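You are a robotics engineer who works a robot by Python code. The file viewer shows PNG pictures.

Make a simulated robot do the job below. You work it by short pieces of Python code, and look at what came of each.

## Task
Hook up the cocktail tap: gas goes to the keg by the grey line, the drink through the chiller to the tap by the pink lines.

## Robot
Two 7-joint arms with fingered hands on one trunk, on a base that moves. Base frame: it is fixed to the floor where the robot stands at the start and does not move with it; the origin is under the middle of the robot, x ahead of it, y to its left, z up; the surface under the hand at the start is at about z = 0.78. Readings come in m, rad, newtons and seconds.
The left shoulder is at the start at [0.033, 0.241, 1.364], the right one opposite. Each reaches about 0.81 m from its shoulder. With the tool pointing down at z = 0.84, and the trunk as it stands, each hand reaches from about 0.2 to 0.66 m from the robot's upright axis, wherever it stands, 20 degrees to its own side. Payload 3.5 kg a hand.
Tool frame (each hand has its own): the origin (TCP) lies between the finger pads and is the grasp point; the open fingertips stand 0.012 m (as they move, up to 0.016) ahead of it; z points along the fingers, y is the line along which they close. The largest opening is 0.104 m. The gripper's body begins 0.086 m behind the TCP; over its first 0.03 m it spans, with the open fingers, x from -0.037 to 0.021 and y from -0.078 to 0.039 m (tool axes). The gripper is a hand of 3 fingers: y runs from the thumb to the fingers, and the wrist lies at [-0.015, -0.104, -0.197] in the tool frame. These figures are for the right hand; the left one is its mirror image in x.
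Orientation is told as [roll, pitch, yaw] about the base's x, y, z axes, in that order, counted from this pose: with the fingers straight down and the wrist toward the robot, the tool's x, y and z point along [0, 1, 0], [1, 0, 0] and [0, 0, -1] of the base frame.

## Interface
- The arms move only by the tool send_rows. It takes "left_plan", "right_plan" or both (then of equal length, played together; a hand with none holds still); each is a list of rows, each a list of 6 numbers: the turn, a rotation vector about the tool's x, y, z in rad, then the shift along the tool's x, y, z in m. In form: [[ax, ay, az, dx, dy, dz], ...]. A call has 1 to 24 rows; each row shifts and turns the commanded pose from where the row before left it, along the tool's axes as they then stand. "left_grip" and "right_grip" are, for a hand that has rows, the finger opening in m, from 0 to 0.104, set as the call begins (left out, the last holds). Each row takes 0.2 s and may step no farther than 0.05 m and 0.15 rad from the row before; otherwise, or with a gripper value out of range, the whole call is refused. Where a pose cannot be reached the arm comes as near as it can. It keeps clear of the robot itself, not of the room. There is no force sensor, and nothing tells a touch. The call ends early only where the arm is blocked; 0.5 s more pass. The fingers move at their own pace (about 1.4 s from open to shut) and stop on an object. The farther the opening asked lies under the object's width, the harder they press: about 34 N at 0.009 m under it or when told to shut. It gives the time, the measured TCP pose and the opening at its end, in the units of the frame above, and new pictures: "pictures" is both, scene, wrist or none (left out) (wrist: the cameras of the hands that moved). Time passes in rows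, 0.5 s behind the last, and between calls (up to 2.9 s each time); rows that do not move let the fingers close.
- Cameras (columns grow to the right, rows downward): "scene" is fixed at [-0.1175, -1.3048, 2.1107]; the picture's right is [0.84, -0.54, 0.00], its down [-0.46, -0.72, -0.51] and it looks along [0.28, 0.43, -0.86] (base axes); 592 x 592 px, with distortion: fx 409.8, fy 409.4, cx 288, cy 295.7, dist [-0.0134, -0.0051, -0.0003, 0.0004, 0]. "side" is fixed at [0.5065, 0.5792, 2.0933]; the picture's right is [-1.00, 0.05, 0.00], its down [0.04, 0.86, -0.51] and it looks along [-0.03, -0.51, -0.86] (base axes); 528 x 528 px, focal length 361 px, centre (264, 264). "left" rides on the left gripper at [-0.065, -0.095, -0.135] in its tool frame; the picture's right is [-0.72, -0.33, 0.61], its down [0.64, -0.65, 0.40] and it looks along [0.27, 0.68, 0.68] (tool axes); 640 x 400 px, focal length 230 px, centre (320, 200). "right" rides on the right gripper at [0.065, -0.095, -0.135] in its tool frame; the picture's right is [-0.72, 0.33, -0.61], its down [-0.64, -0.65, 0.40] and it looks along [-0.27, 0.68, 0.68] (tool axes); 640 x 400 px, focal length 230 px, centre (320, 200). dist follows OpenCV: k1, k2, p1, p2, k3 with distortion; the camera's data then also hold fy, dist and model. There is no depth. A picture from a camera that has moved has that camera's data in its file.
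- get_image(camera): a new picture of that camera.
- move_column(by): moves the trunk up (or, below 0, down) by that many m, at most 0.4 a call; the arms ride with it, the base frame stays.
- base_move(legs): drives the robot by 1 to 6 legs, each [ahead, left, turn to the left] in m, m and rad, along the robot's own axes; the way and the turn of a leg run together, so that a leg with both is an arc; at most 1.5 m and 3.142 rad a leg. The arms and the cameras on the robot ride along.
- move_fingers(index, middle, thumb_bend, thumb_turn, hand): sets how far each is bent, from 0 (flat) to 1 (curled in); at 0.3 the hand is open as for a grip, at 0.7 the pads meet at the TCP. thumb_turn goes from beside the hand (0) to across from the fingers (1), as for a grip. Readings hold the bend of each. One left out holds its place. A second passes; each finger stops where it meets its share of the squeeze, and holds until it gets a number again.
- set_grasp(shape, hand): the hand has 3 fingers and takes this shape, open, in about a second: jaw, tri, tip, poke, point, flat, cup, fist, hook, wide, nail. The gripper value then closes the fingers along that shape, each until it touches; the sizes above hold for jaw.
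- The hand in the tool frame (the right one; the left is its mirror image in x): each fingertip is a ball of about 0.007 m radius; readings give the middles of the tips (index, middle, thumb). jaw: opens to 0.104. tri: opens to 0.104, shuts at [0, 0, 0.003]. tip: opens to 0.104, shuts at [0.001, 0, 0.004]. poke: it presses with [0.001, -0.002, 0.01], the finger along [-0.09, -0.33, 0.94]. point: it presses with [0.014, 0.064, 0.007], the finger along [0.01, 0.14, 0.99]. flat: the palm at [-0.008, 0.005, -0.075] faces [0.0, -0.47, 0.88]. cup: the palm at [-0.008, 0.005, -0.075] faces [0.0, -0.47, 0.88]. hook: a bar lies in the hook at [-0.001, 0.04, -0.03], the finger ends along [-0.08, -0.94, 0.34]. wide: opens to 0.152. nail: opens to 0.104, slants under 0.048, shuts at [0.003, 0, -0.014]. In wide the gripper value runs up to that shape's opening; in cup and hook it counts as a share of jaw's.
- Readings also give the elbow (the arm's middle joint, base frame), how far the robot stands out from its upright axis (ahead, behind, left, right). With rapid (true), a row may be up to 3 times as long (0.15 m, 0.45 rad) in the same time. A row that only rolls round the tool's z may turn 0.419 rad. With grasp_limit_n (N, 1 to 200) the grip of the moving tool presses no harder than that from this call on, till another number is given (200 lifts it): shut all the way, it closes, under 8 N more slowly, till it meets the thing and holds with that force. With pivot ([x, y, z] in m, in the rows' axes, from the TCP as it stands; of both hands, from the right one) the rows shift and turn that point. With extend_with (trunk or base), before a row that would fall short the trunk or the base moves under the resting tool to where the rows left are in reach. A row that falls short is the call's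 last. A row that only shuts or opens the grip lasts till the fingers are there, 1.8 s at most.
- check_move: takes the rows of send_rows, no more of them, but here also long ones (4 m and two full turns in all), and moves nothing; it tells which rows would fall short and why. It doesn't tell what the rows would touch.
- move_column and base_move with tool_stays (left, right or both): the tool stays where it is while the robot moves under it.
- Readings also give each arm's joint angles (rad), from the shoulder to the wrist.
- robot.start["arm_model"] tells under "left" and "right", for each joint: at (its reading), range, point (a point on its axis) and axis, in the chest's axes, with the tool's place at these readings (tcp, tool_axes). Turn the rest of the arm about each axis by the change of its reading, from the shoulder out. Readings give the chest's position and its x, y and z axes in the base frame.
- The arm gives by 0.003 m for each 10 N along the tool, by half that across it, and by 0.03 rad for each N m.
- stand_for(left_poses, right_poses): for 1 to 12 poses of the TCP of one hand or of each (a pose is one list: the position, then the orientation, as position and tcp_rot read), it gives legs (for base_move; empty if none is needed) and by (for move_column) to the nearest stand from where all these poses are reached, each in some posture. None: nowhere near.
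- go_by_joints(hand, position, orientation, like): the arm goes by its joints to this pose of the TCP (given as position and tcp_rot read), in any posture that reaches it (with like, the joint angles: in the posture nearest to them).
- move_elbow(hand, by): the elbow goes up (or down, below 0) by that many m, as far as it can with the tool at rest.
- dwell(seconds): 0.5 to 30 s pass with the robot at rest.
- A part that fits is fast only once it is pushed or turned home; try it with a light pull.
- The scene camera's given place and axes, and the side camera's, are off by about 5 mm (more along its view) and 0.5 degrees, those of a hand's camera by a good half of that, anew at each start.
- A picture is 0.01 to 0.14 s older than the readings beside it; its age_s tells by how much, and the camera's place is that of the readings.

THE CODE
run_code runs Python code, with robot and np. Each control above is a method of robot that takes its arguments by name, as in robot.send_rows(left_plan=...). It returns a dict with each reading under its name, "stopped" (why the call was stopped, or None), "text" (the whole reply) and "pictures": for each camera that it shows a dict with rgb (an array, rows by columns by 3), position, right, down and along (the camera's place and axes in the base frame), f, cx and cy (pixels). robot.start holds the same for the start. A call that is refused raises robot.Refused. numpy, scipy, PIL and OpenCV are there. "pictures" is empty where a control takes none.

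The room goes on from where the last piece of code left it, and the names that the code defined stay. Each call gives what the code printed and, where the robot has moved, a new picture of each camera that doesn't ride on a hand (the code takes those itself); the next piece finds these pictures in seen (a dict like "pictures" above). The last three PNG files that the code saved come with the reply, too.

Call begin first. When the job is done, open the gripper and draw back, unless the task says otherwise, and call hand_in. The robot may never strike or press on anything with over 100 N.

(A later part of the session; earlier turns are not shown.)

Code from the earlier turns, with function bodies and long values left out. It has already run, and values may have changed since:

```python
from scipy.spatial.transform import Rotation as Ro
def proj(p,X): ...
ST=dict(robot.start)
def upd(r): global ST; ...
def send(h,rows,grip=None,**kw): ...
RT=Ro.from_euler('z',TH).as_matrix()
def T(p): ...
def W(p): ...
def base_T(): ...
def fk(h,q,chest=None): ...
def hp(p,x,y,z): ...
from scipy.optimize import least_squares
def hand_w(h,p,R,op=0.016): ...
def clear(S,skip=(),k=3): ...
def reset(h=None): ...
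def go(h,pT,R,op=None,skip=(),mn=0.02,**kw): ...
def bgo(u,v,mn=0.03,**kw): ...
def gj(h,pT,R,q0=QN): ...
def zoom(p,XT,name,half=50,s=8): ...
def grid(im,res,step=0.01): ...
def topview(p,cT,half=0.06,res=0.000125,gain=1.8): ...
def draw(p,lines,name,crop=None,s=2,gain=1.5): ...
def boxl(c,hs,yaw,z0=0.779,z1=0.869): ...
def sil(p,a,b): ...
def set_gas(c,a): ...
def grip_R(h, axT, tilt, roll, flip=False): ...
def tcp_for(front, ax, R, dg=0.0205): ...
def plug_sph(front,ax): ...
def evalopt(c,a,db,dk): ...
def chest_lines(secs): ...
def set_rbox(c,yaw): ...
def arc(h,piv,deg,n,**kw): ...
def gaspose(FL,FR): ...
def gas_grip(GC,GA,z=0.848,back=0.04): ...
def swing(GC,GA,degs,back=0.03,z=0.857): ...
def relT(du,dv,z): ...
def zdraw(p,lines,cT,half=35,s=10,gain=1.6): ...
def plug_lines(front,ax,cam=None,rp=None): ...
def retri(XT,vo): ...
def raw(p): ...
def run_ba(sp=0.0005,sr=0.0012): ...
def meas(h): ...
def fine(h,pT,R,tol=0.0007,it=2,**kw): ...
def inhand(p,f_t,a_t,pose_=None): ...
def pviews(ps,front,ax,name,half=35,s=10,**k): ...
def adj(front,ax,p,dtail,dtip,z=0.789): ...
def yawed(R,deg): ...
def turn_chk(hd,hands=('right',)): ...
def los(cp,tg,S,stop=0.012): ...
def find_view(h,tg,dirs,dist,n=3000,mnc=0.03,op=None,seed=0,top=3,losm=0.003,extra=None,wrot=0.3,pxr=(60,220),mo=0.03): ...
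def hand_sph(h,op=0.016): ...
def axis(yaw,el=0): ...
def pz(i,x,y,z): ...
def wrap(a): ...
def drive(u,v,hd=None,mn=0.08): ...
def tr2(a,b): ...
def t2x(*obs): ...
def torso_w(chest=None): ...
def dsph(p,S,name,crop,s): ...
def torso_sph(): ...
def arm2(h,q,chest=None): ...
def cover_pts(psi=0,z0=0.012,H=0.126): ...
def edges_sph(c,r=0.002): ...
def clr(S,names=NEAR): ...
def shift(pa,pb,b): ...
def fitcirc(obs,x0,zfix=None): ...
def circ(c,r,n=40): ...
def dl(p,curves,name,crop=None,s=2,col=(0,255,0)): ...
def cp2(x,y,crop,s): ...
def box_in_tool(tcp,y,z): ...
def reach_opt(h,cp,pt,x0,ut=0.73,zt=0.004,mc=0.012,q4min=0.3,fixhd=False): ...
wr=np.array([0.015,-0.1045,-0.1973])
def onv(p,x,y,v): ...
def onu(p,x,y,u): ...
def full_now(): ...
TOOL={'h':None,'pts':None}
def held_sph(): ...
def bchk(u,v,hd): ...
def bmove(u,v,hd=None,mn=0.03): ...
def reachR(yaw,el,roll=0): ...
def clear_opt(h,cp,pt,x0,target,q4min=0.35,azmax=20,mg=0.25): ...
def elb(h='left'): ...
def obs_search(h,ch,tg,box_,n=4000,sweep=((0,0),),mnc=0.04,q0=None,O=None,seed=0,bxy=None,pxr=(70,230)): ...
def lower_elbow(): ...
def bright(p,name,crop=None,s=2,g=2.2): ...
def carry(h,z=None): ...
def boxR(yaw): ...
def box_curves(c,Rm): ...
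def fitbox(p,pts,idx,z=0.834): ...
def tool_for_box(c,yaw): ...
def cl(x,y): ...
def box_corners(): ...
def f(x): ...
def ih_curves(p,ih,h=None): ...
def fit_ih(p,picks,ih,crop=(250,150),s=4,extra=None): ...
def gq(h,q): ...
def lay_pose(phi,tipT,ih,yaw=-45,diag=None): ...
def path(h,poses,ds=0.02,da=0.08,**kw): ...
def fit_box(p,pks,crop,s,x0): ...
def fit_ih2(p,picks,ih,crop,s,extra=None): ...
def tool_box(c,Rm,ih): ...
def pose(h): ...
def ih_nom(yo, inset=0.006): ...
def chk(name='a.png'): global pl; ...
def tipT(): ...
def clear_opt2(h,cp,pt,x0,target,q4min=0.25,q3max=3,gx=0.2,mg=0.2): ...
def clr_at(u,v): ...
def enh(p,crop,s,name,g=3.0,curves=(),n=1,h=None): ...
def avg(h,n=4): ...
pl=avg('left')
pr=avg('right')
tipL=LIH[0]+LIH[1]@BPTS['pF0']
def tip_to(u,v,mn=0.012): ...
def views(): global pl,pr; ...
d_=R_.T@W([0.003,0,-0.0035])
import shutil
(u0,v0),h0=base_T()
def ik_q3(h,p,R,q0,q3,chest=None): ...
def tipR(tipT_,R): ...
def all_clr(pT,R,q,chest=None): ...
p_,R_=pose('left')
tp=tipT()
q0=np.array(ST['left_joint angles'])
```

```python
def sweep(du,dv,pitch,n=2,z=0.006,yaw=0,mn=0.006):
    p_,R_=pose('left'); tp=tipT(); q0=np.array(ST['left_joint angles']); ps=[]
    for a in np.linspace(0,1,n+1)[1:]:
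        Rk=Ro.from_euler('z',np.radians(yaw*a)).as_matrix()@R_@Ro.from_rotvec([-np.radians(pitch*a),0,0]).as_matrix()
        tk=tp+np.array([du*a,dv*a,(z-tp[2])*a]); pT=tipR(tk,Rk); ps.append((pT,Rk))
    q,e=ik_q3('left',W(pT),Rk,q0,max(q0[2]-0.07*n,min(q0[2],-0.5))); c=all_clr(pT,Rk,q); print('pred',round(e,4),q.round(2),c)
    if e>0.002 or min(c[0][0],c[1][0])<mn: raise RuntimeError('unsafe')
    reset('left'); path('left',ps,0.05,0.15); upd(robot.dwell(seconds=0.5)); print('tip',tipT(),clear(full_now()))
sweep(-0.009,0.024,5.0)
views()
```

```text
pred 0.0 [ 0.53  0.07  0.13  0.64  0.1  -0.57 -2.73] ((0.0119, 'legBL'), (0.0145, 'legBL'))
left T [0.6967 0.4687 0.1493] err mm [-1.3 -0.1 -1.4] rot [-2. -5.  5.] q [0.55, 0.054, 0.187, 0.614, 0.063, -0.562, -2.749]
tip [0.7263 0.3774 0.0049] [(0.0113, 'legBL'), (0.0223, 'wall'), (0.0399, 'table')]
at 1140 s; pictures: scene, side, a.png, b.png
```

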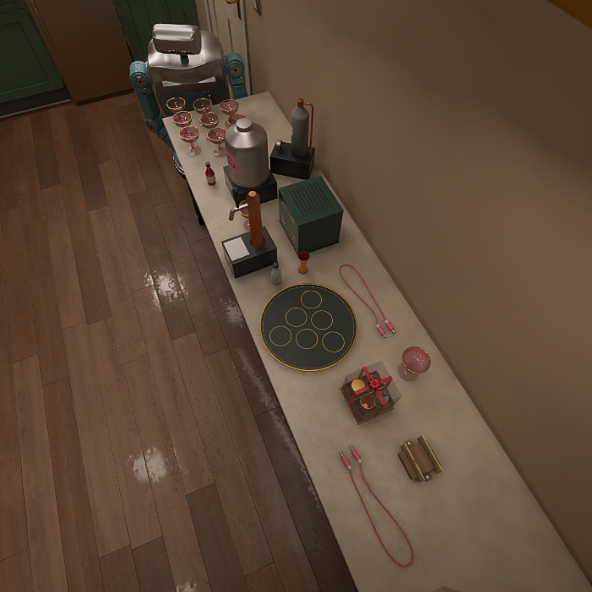

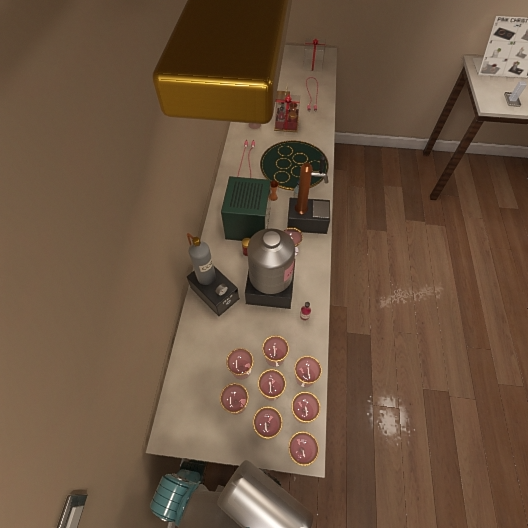

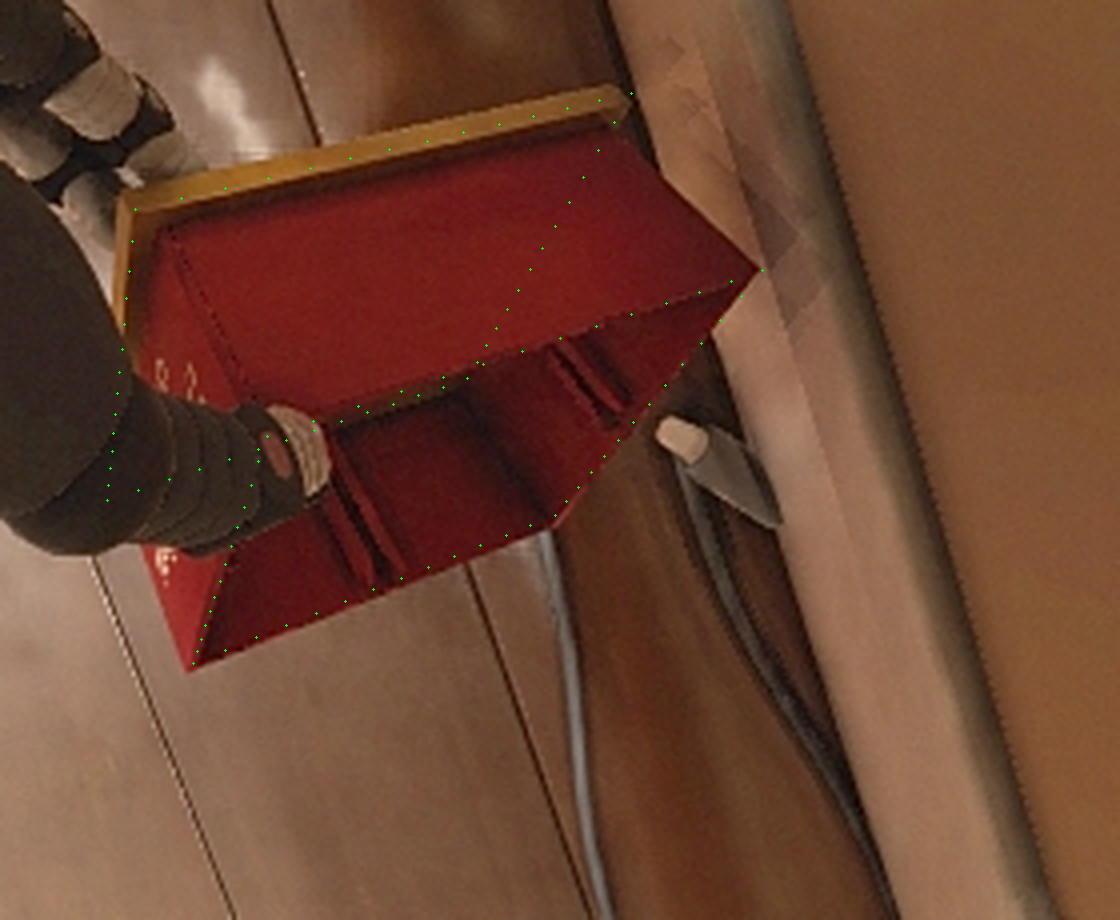

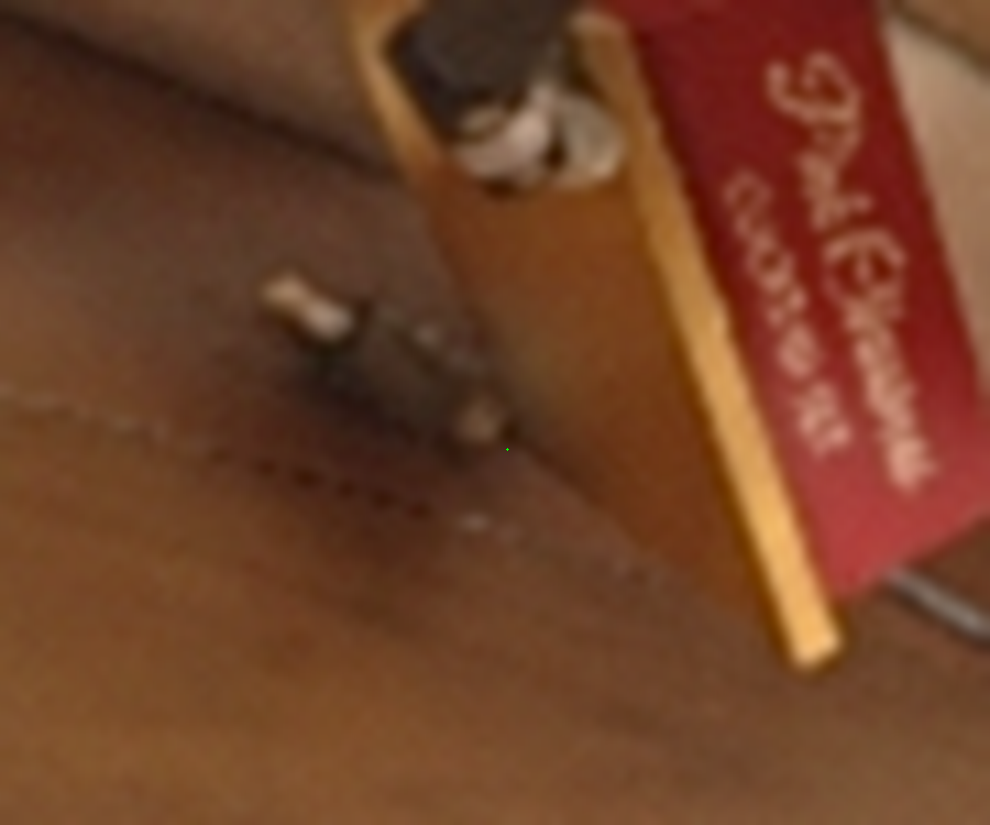

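```python
tp=tipT(); tip_to(tp[0]-0.006,tp[1],mn=0.008)
sweep(-0.005,0.025,5.0,z=0.0055)
views(); shutil.copy('b.png','c.png')
tp=tipT(); tip_to(tp[0]-0.006,tp[1],mn=0.008)
sweep(-0.005,0.025,5.0,z=0.0055)
views()
```

```text
bchk [(0.0113, 'legBL'), (0.0223, 'wall'), (0.0399, 'table')]
base [0.4578 0.9638] -103.9
tip [0.7208 0.3778 0.0045] [(0.0122, 'legBL'), (0.027, 'wall'), (0.0406, 'table')]
pred 0.0 [ 0.49  0.12  0.05  0.76  0.22 -0.73 -2.72] ((0.013, 'legBL'), (0.0081, 'legBL'))
left T [0.6916 0.4835 0.1591] err mm [-1.2  1.8  1. ] rot [-0. -2.  6.] q [0.489, 0.082, 0.136, 0.761, 0.168, -0.731, -2.768]
tip [0.7155 0.4041 0.0065] [(0.0107, 'legBL'), (0.0293, 'wall'), (0.0462, 'table')]
bchk [(0.0107, 'legBL'), (0.0293, 'wall'), (0.0462, 'table')]
base [0.4519 0.9645] -103.6
tip [0.7109 0.4035 0.0056] [(0.0113, 'legBL'), (0.034, 'wall'), (0.0478, 'table')]
pred 0.0 [ 0.47  0.16 -0.    0.81  0.32 -0.84 -2.73] ((0.0126, 'legBL'), (0.0043, 'legBL'))
Traceback (most recent call last):
  File "code259", line 5, in <module>
    sweep(-0.005,0.025,5.0,z=0.0055)
    ~~~~~^^^^^^^^^^^^^^^^^^^^^^^^^^^
  File "code258", line 7, in sweep
    if e>0.002 or min(c[0][0],c[1][0])<mn: raise RuntimeError('unsafe')
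                                           ^^^^^^^^^^^^^^^^^^^^^^^^^^^^
RuntimeError: unsafe
at 1144 s; pictures: scene, side, a.png, b.png, c.png
```

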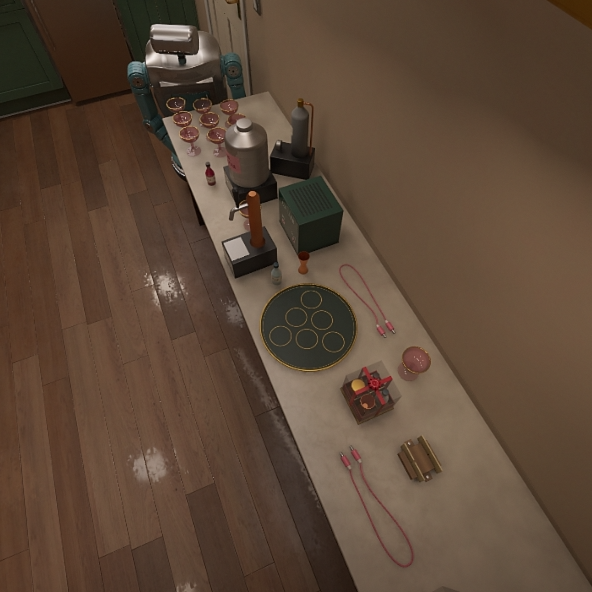

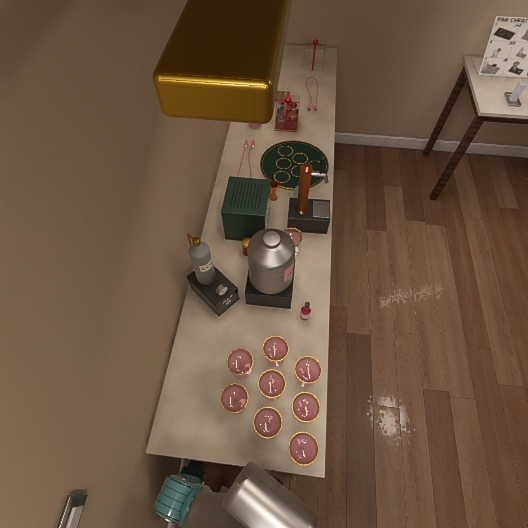

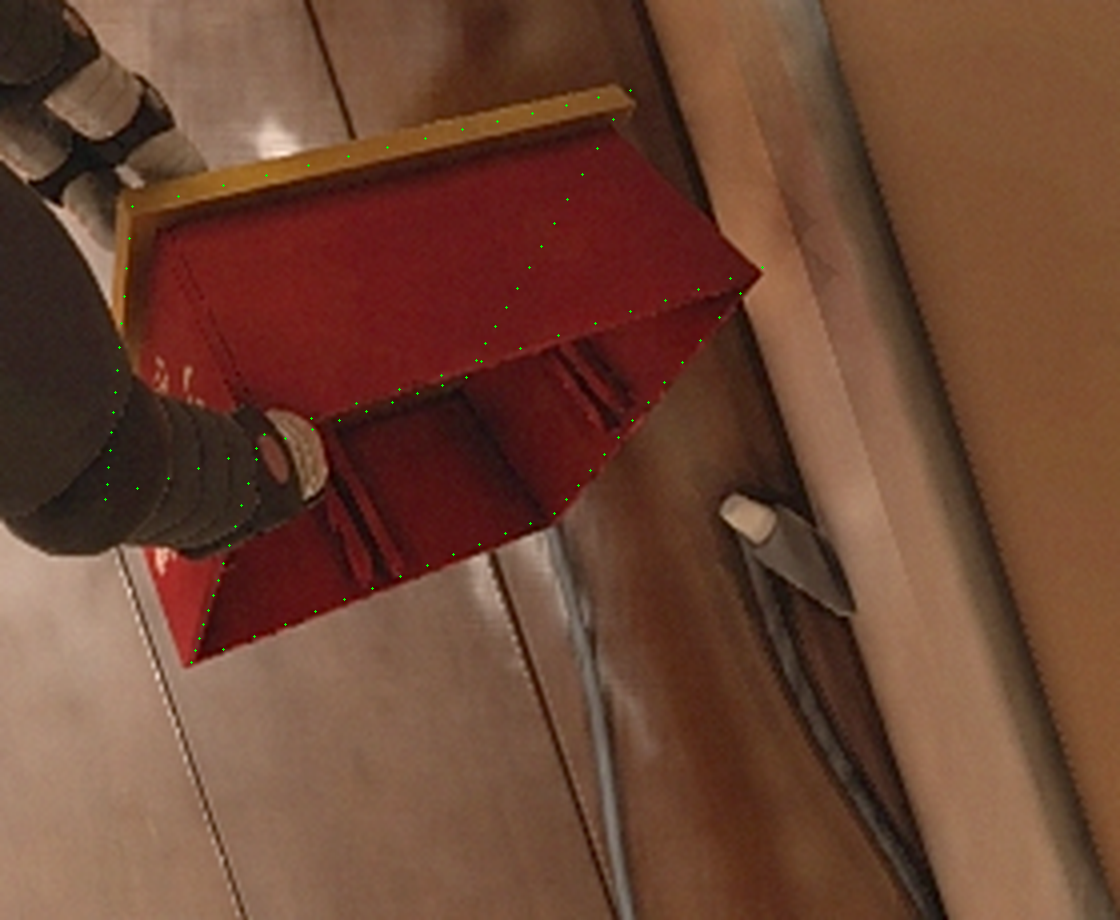

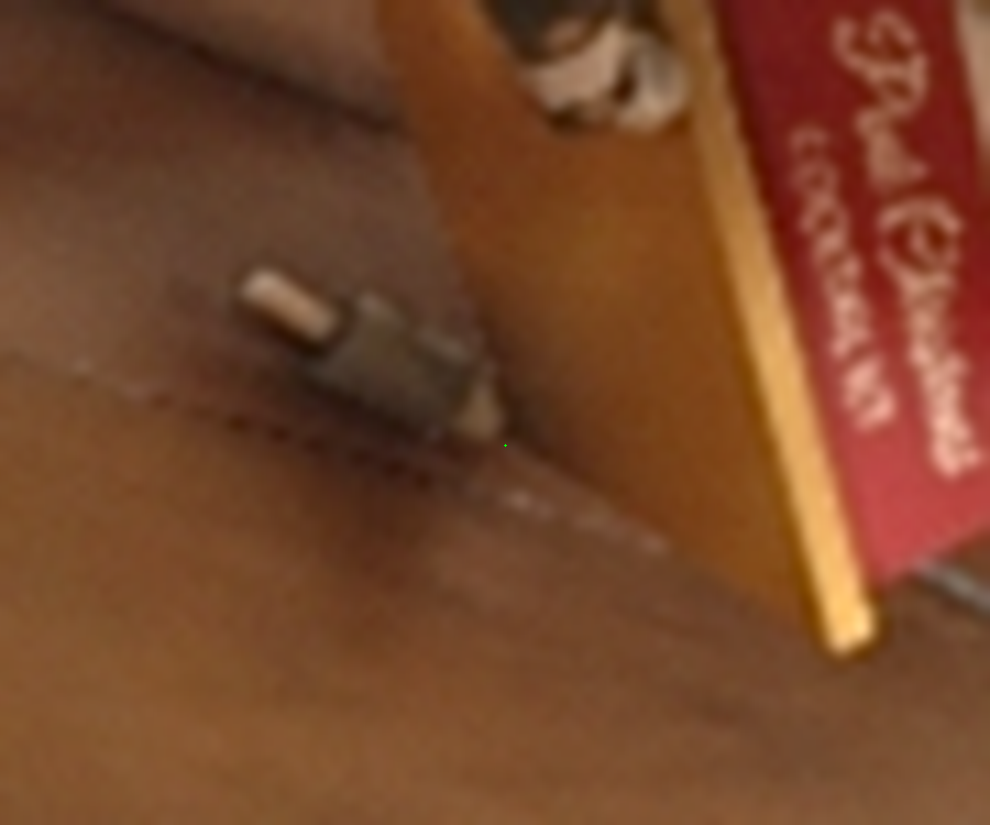

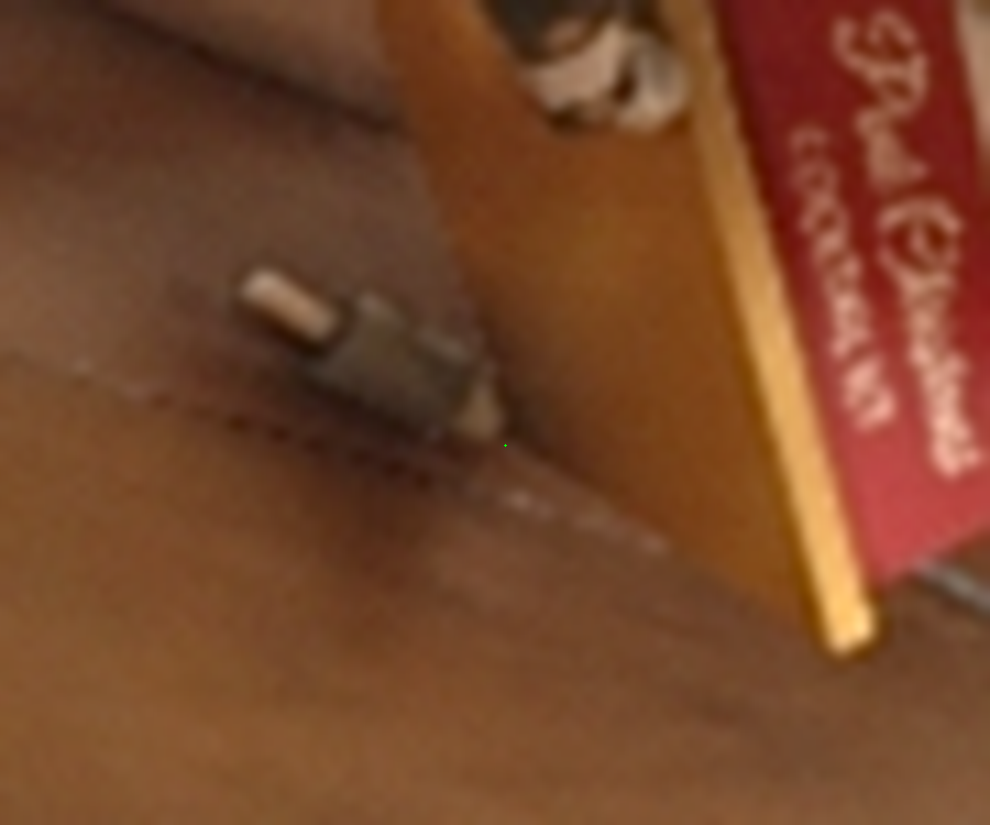

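```python
def sweep(du,dv,pitch,n=2,z=0.0055,yaw=0,roll=0,mn=0.006,dry=False):
    p_,R_=pose('left'); tp=tipT(); q0=np.array(ST['left_joint angles']); ps=[]
    for a in np.linspace(0,1,n+1)[1:]:
        Rk=Ro.from_rotvec(W([0,np.radians(roll*a),0])).as_matrix()@Ro.from_euler('z',np.radians(yaw*a)).as_matrix()@R_@Ro.from_rotvec([-np.radians(pitch*a),0,0]).as_matrix()
        tk=tp+np.array([du*a,dv*a,(z-tp[2])*a]); pT=tipR(tk,Rk); ps.append((pT,Rk))
    q,e=ik_q3('left',W(pT),Rk,q0,max(q0[2]-0.06*n,min(q0[2],-0.5))); c=all_clr(pT,Rk,q); print('pred',round(e,4),q.round(2),c,'x',T(Rk[:,0]).round(2))
    if dry: return
    if e>0.002 or min(c[0][0],c[1][0])<mn: raise RuntimeError('unsafe')
    reset('left'); path('left',ps,0.05,0.15); upd(robot.dwell(seconds=0.5)); print('tip',tipT(),clear(full_now()))
sweep(-0.007,0.025,4.5,roll=-3.0)
views(); shutil.copy('b.png','c.png')
tp=tipT(); tip_to(tp[0]-0.006,tp[1],mn=0.008)
sweep(-0.007,0.025,3.5,roll=-2.0)
views()
```

```text
pred 0.0 [ 0.48  0.1   0.02  0.8   0.17 -0.83 -2.64] ((0.0099, 'legBL'), (0.0245, 'legBL')) x [-0.92 -0.38 -0.  ]
left T [0.6766 0.4979 0.1625] err mm [ 0.   1.5 -0.2] rot [-4.  4. -0.] q [0.469, 0.08, 0.075, 0.819, 0.136, -0.834, -2.676]
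tip [0.7034 0.4292 0.0055] [(0.0077, 'legBL'), (0.0433, 'wall'), (0.0489, 'table')]
bchk [(0.0077, 'legBL'), (0.0433, 'wall'), (0.0489, 'table')]
Traceback (most recent call last):
  File "code260", line 12, in <module>
    tp=tipT(); tip_to(tp[0]-0.006,tp[1],mn=0.008)
               ~~~~~~^^^^^^^^^^^^^^^^^^^^^^^^^^^^
  File "code253", line 5, in tip_to
    (u0,v0),h0=base_T(); tp=tipT(); bmove(u0+(u-tp[0]),v0+(v-tp[1]),None,mn=mn); upd(robot.dwell(seconds=0.5)); print('tip',tipT(),clear(full_now()))
                                    ~~~~~^^^^^^^^^^^^^^^^^^^^^^^^^^^^^^^^^^^^^^
  File "code128", line 22, in bmove
    if bchk(u,v,np.degrees(h0))<mn: reset(); raise RuntimeError('unsafe base')
                                             ^^^^^^^^^^^^^^^^^^^^^^^^^^^^^^^^^
RuntimeError: unsafe base
at 1145 s; pictures: scene, side, a.png, b.png, c.png
```

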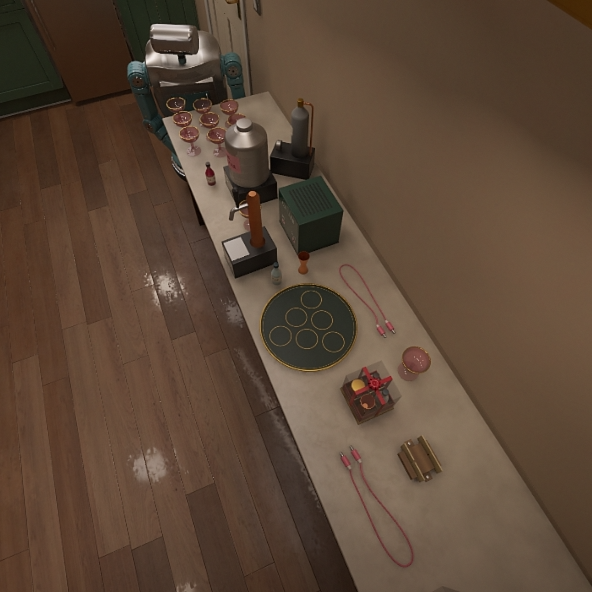

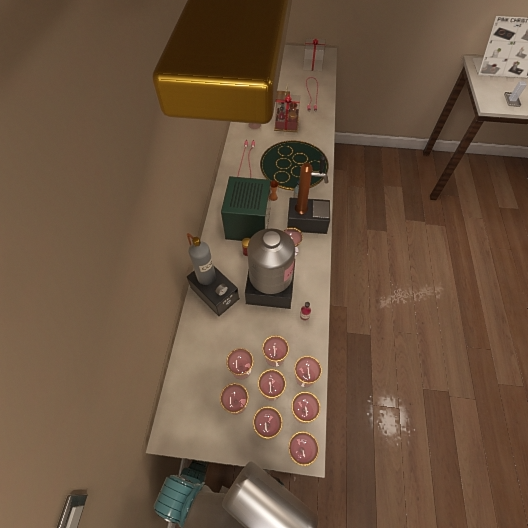

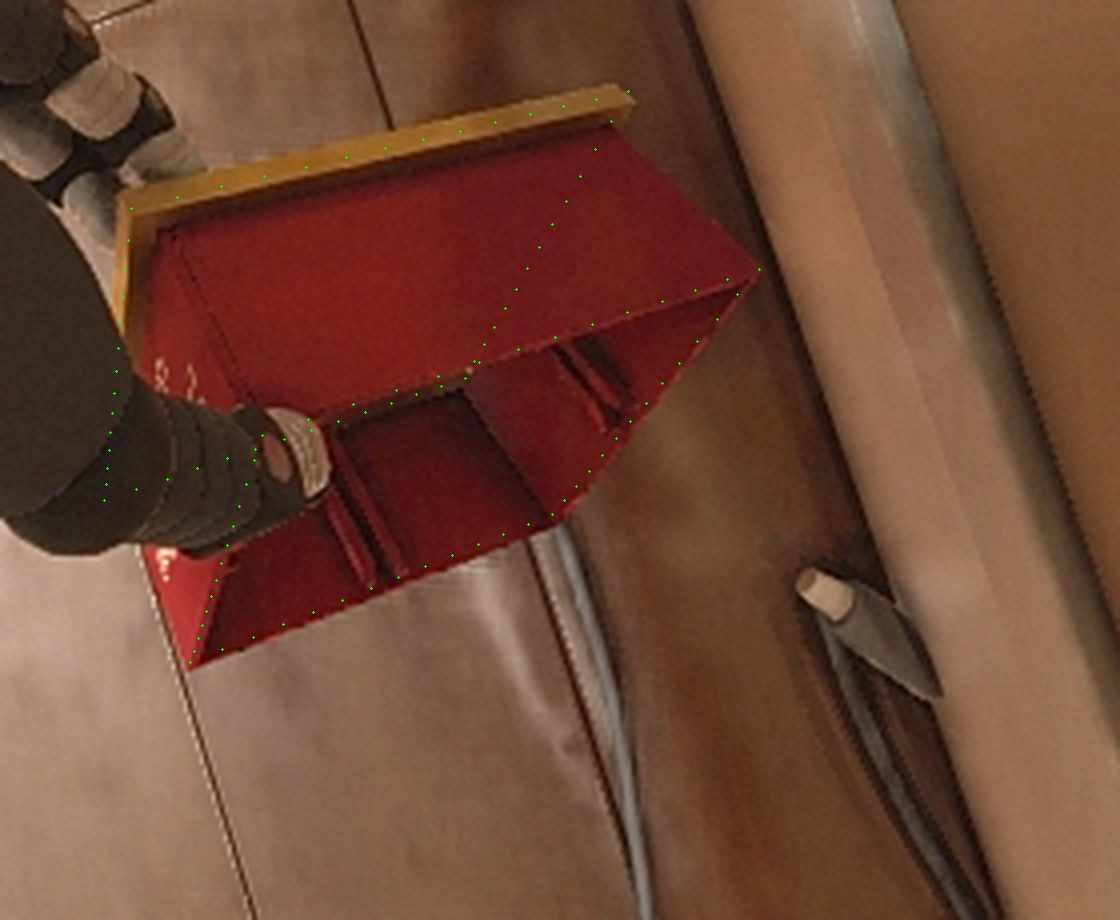

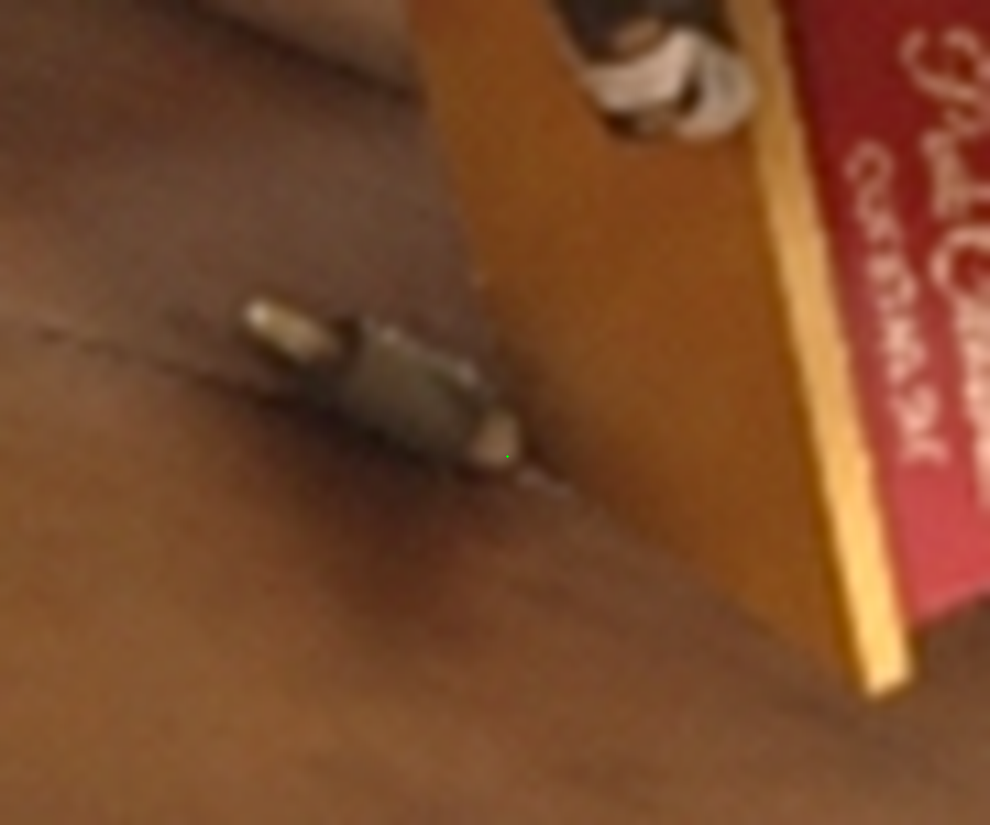

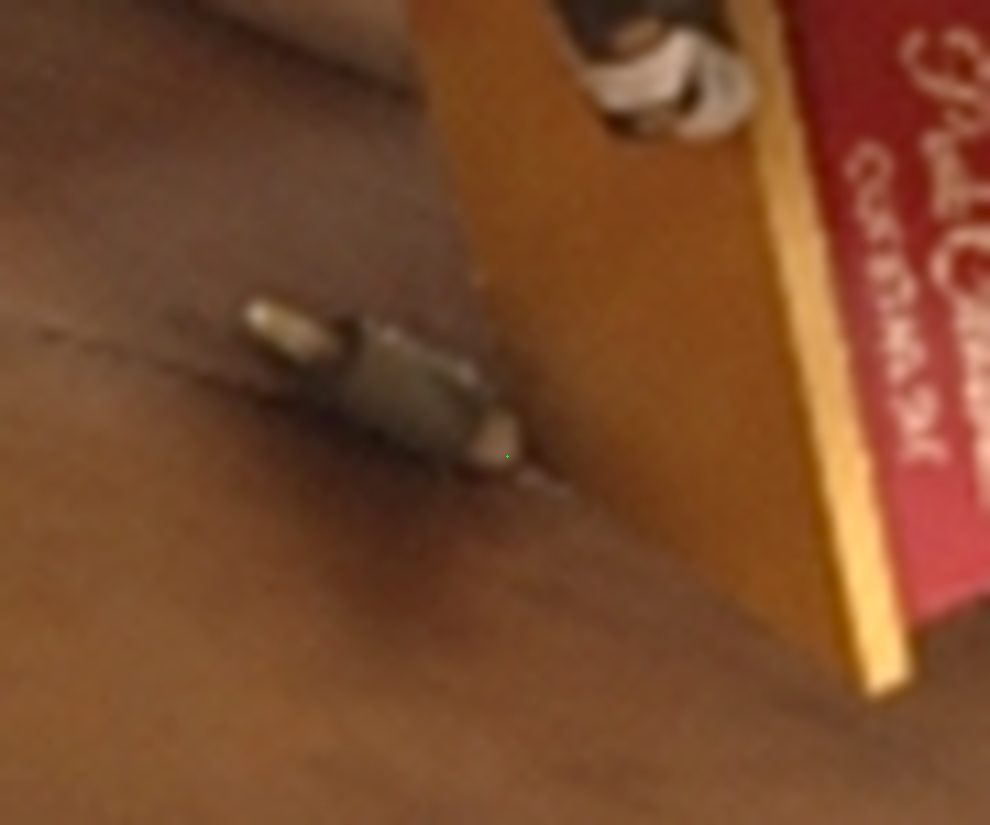

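```python
sweep(-0.018,0.016,3.5,roll=-1.5)
views(); shutil.copy('b.png','c.png')
tp=tipT(); tip_to(tp[0]-0.022,tp[1]+0.008,mn=0.008)
views()
```

```text
pred 0.0 [ 0.48  0.1  -0.04  0.83  0.17 -0.9  -2.58] ((0.0124, 'legBL'), (0.0342, 'legBL')) x [-0.92 -0.38 -0.02]
left T [0.6561 0.5047 0.1679] err mm [-2.  -0.2  1.9] rot [ 2. -4. -2.] q [0.48, 0.089, -0.037, 0.846, 0.155, -0.916, -2.571]
tip [0.6839 0.4455 0.0073] [(0.0139, 'legBL'), (0.0474, 'table'), (0.0513, 'legFL')]
bchk [(0.0139, 'legBL'), (0.0474, 'table'), (0.0493, 'legFL')]
base [0.4338 0.9764] -103.9
tip [0.6622 0.4517 0.0056] [(0.0223, 'legBL'), (0.0494, 'legFL'), (0.0547, 'table')]
at 1149 s; pictures: scene, side, c.png, a.png, b.png
```

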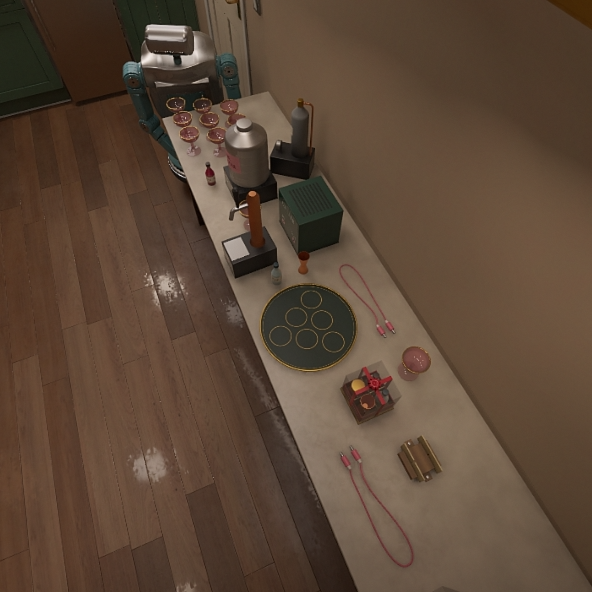

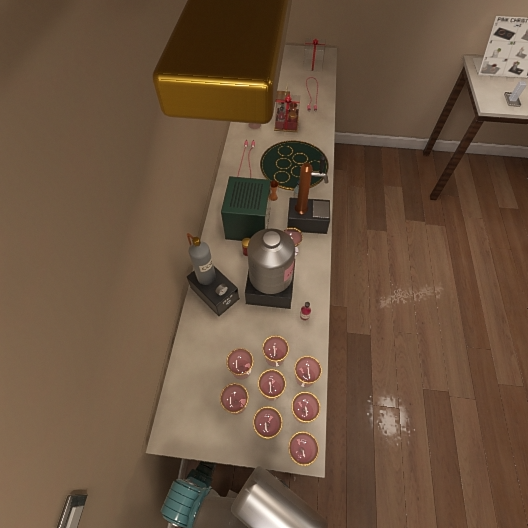

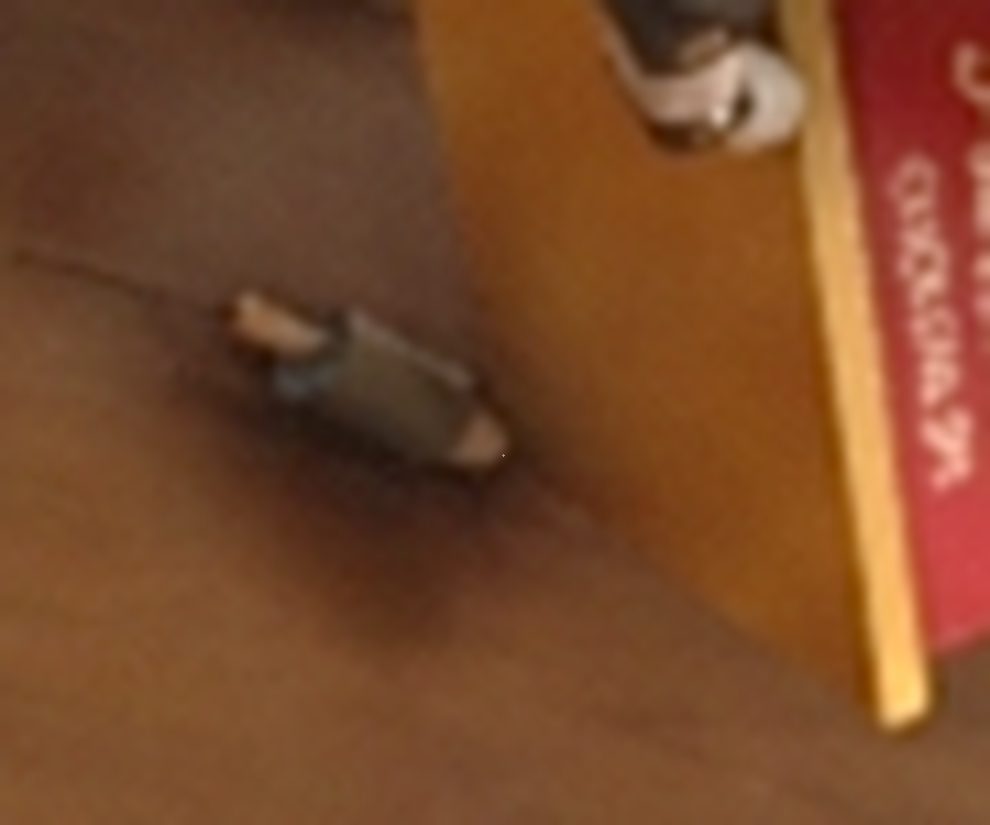

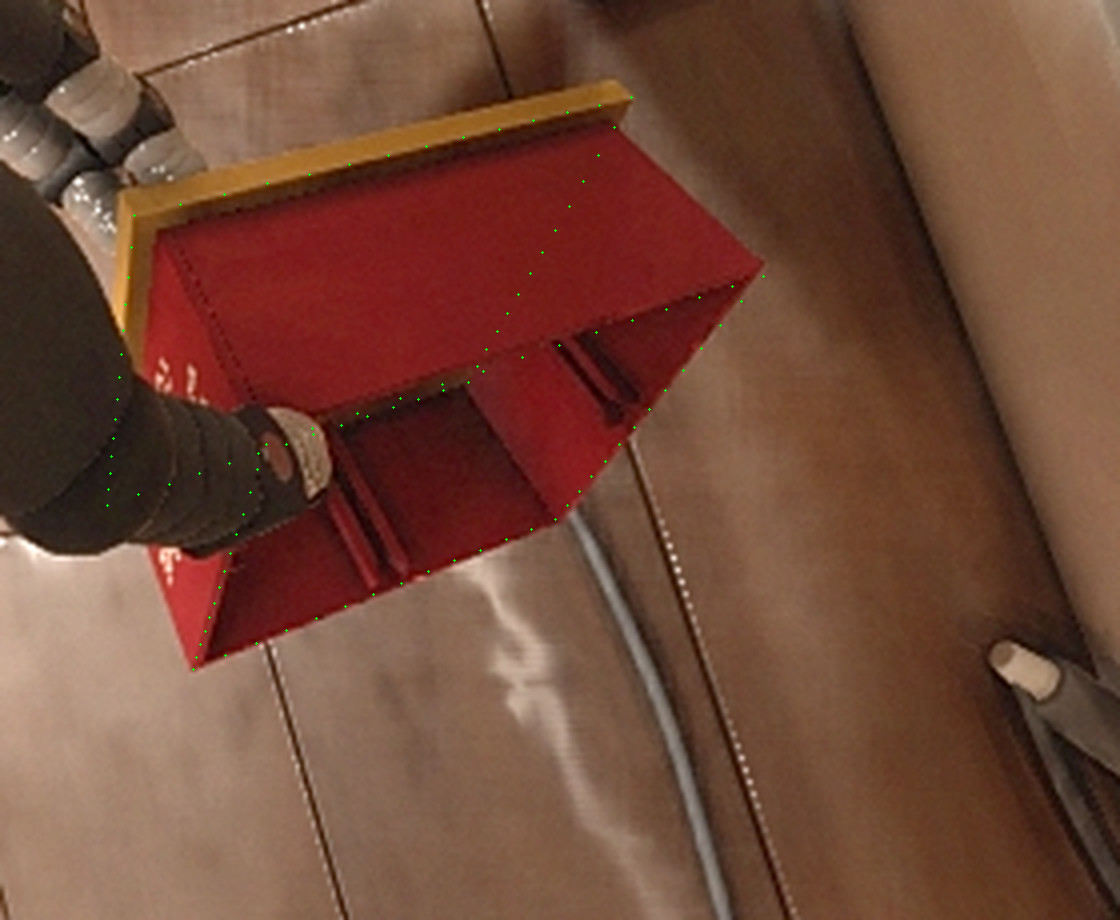

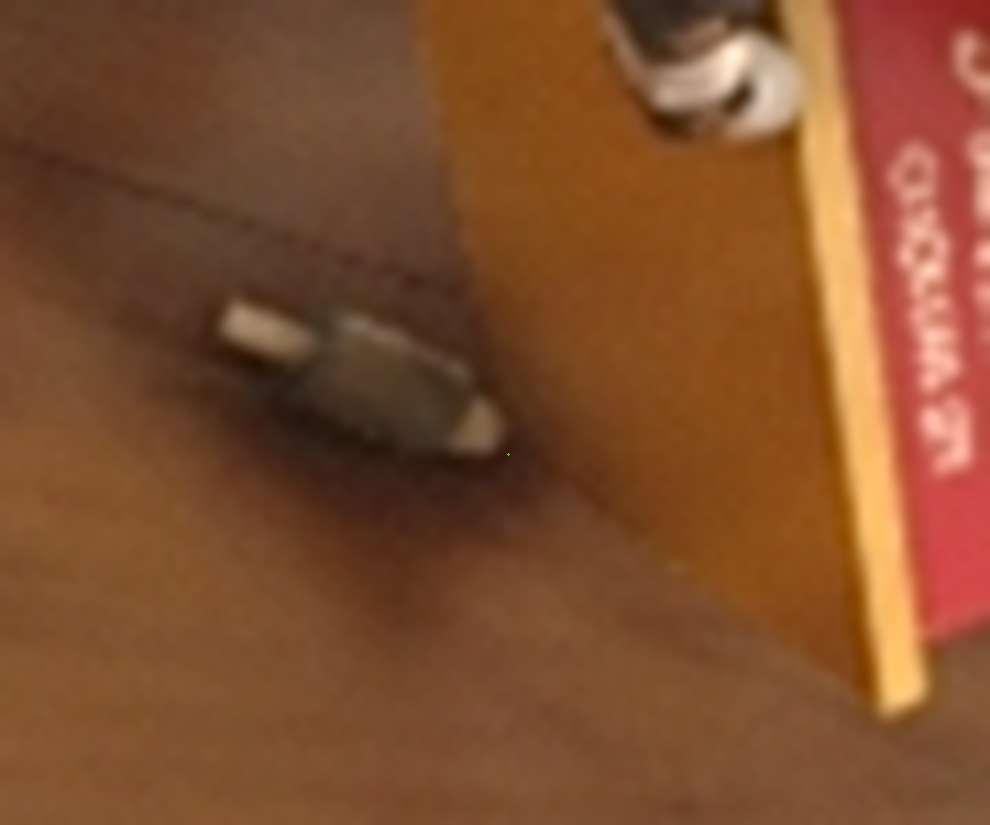

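```python
(u0,v0),h0=base_T()
for dv in (0,0.02,0.04,0.06,0.09,0.12,0.16):
    print(dv,[clr_at(u0+du,v0+dv)[0][0] for du in (0,-0.015,-0.03,-0.045,-0.06)])
tp=tipT(); tip_to(tp[0]-0.025,tp[1]+0.025,mn=0.012)
views(); shutil.copy('b.png','c.png')
tp=tipT(); tip_to(tp[0]-0.025,tp[1]+0.05,mn=0.012)
views()
```

```text
0 [0.0223, 0.0323, 0.0381, 0.0292, 0.0203]
0.02 [0.0074, 0.0207, 0.0352, 0.0453, 0.0364]
0.04 [0.002, 0.017, 0.031, 0.0455, 0.0524]
0.06 [-0.0008, 0.0119, 0.0269, 0.0414, 0.0559]
0.09 [-0.0058, 0.0092, 0.0242, 0.0392, 0.0542]
0.12 [-0.0058, 0.0092, 0.0242, 0.0392, 0.0542]
0.16 [0.019, 0.0296, 0.0422, 0.0525, 0.0646]
bchk [(0.0216, 'legBL'), (0.0494, 'legFL'), (0.0547, 'table')]
base [0.4083 0.9973] -103.6
tip [0.6344 0.4782 0.0074] [(0.032, 'legBL'), (0.0631, 'legFL'), (0.0798, 'table')]
bchk [(0.032, 'legBL'), (0.0631, 'legFL'), (0.0798, 'table')]
base [0.3838 1.0514] -103.9
tip [0.6104 0.5267 0.0064] [(0.0459, 'legBL'), (0.0851, 'legFL'), (0.129, 'table')]
at 1152 s; pictures: scene, side, c.png, a.png, b.png
```

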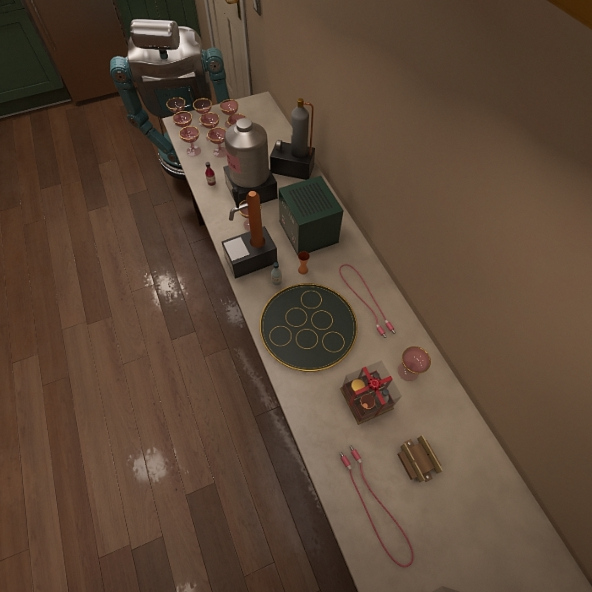

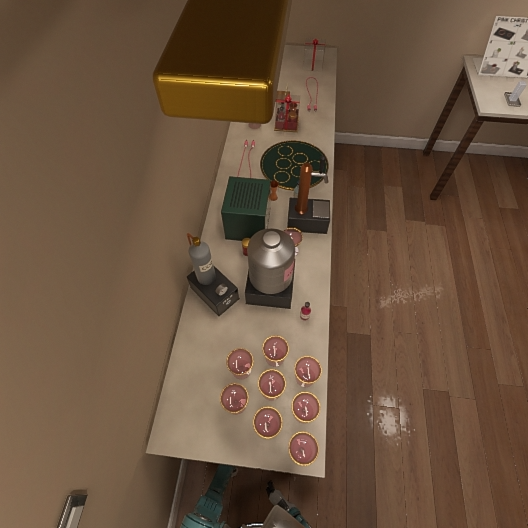

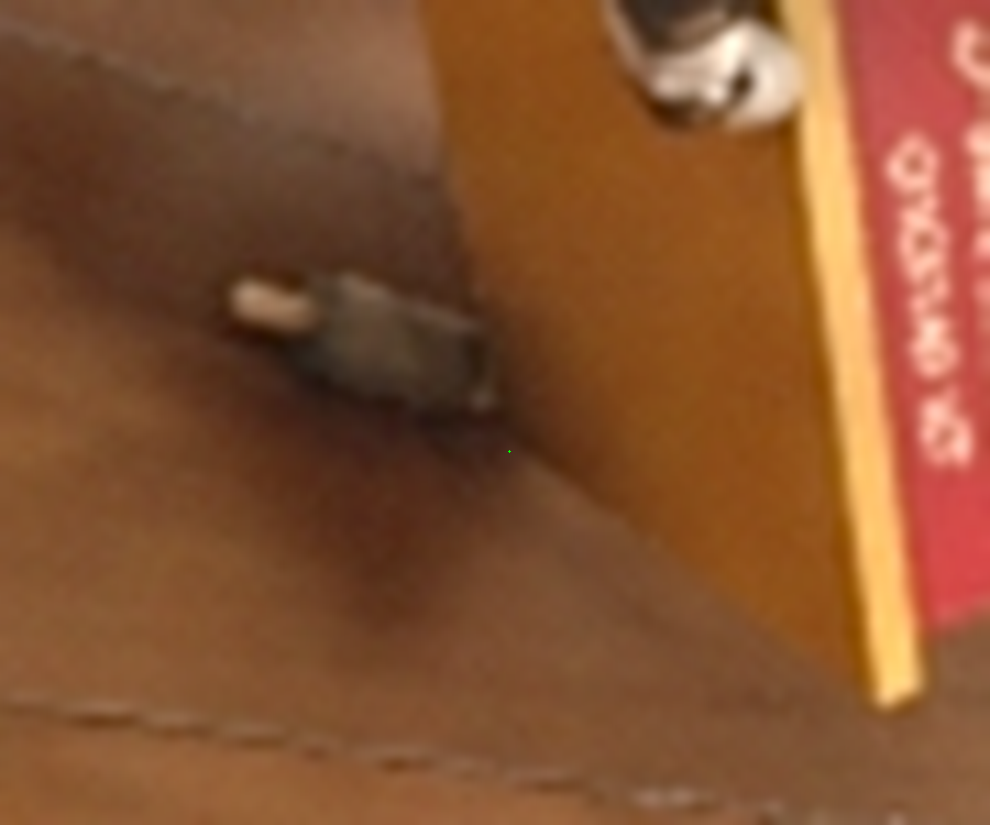

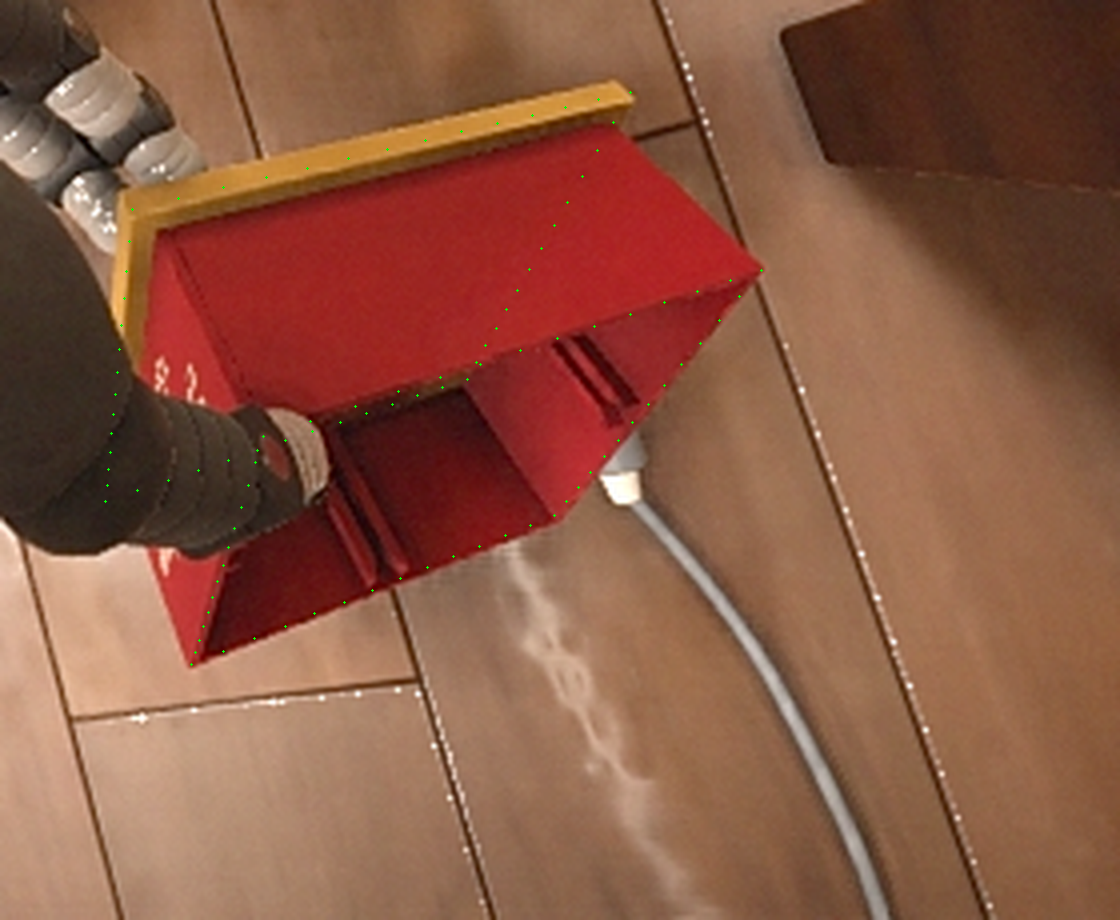

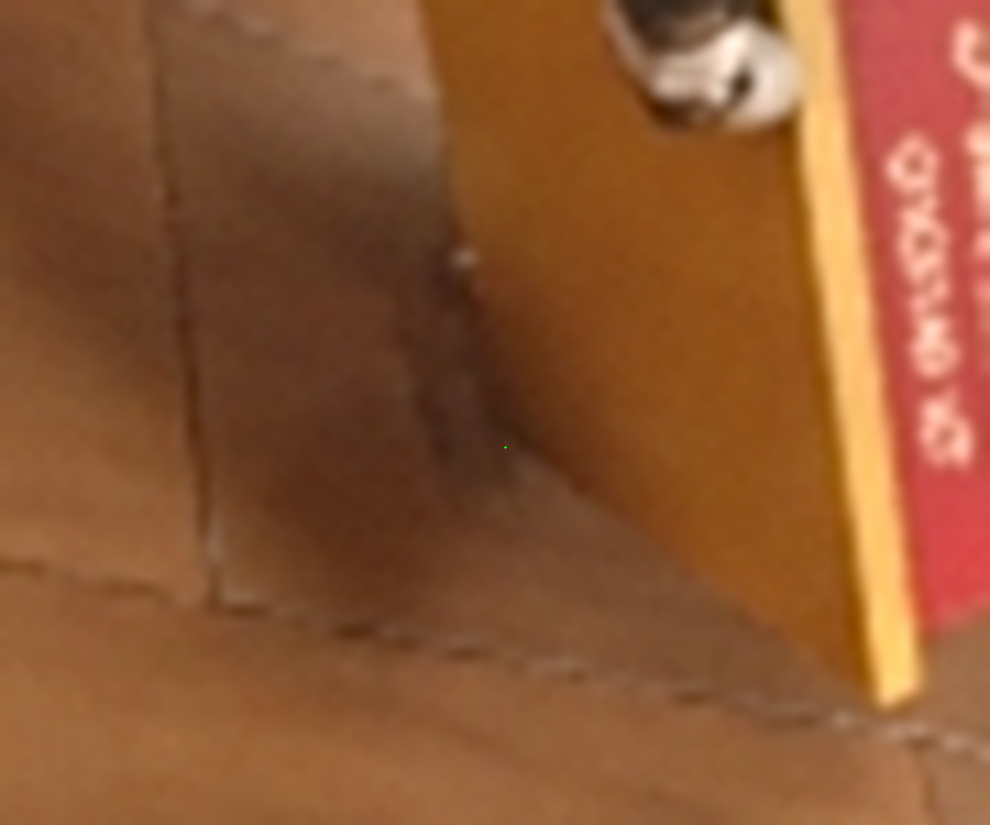

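```python
b_=hp(pl,*cp2(622,500,(280,170),4),0.009); print(b_, hp(pl,*cp2(700,575,(280,170),4),0.004), hp(pl,*cp2(875,900,(280,170),4),0.0025))
tp=tipT()
sweep(-0.02,0.0,0,z=0.032,n=2)
views()
```

```text
[0.6468 0.4753 0.009 ] [0.6618 0.447  0.004 ] [0.6788 0.3466 0.0025]
pred 0.0 [ 0.42  0.13 -0.16  1.05  0.18 -1.04 -2.44] ((0.0659, 'legBL'), (0.1344, 'table')) x [-0.92 -0.38 -0.02]
left T [0.5642 0.586  0.1932] err mm [ 1.4 -0.   0.6] rot [3. 0. 1.] q [0.419, 0.145, -0.187, 1.051, 0.204, -1.038, -2.424]
tip [0.5918 0.5266 0.0325] [(0.0646, 'legBL'), (0.0851, 'legFL'), (0.1335, 'table')]
at 1154 s; pictures: scene, side, a.png, b.png
```

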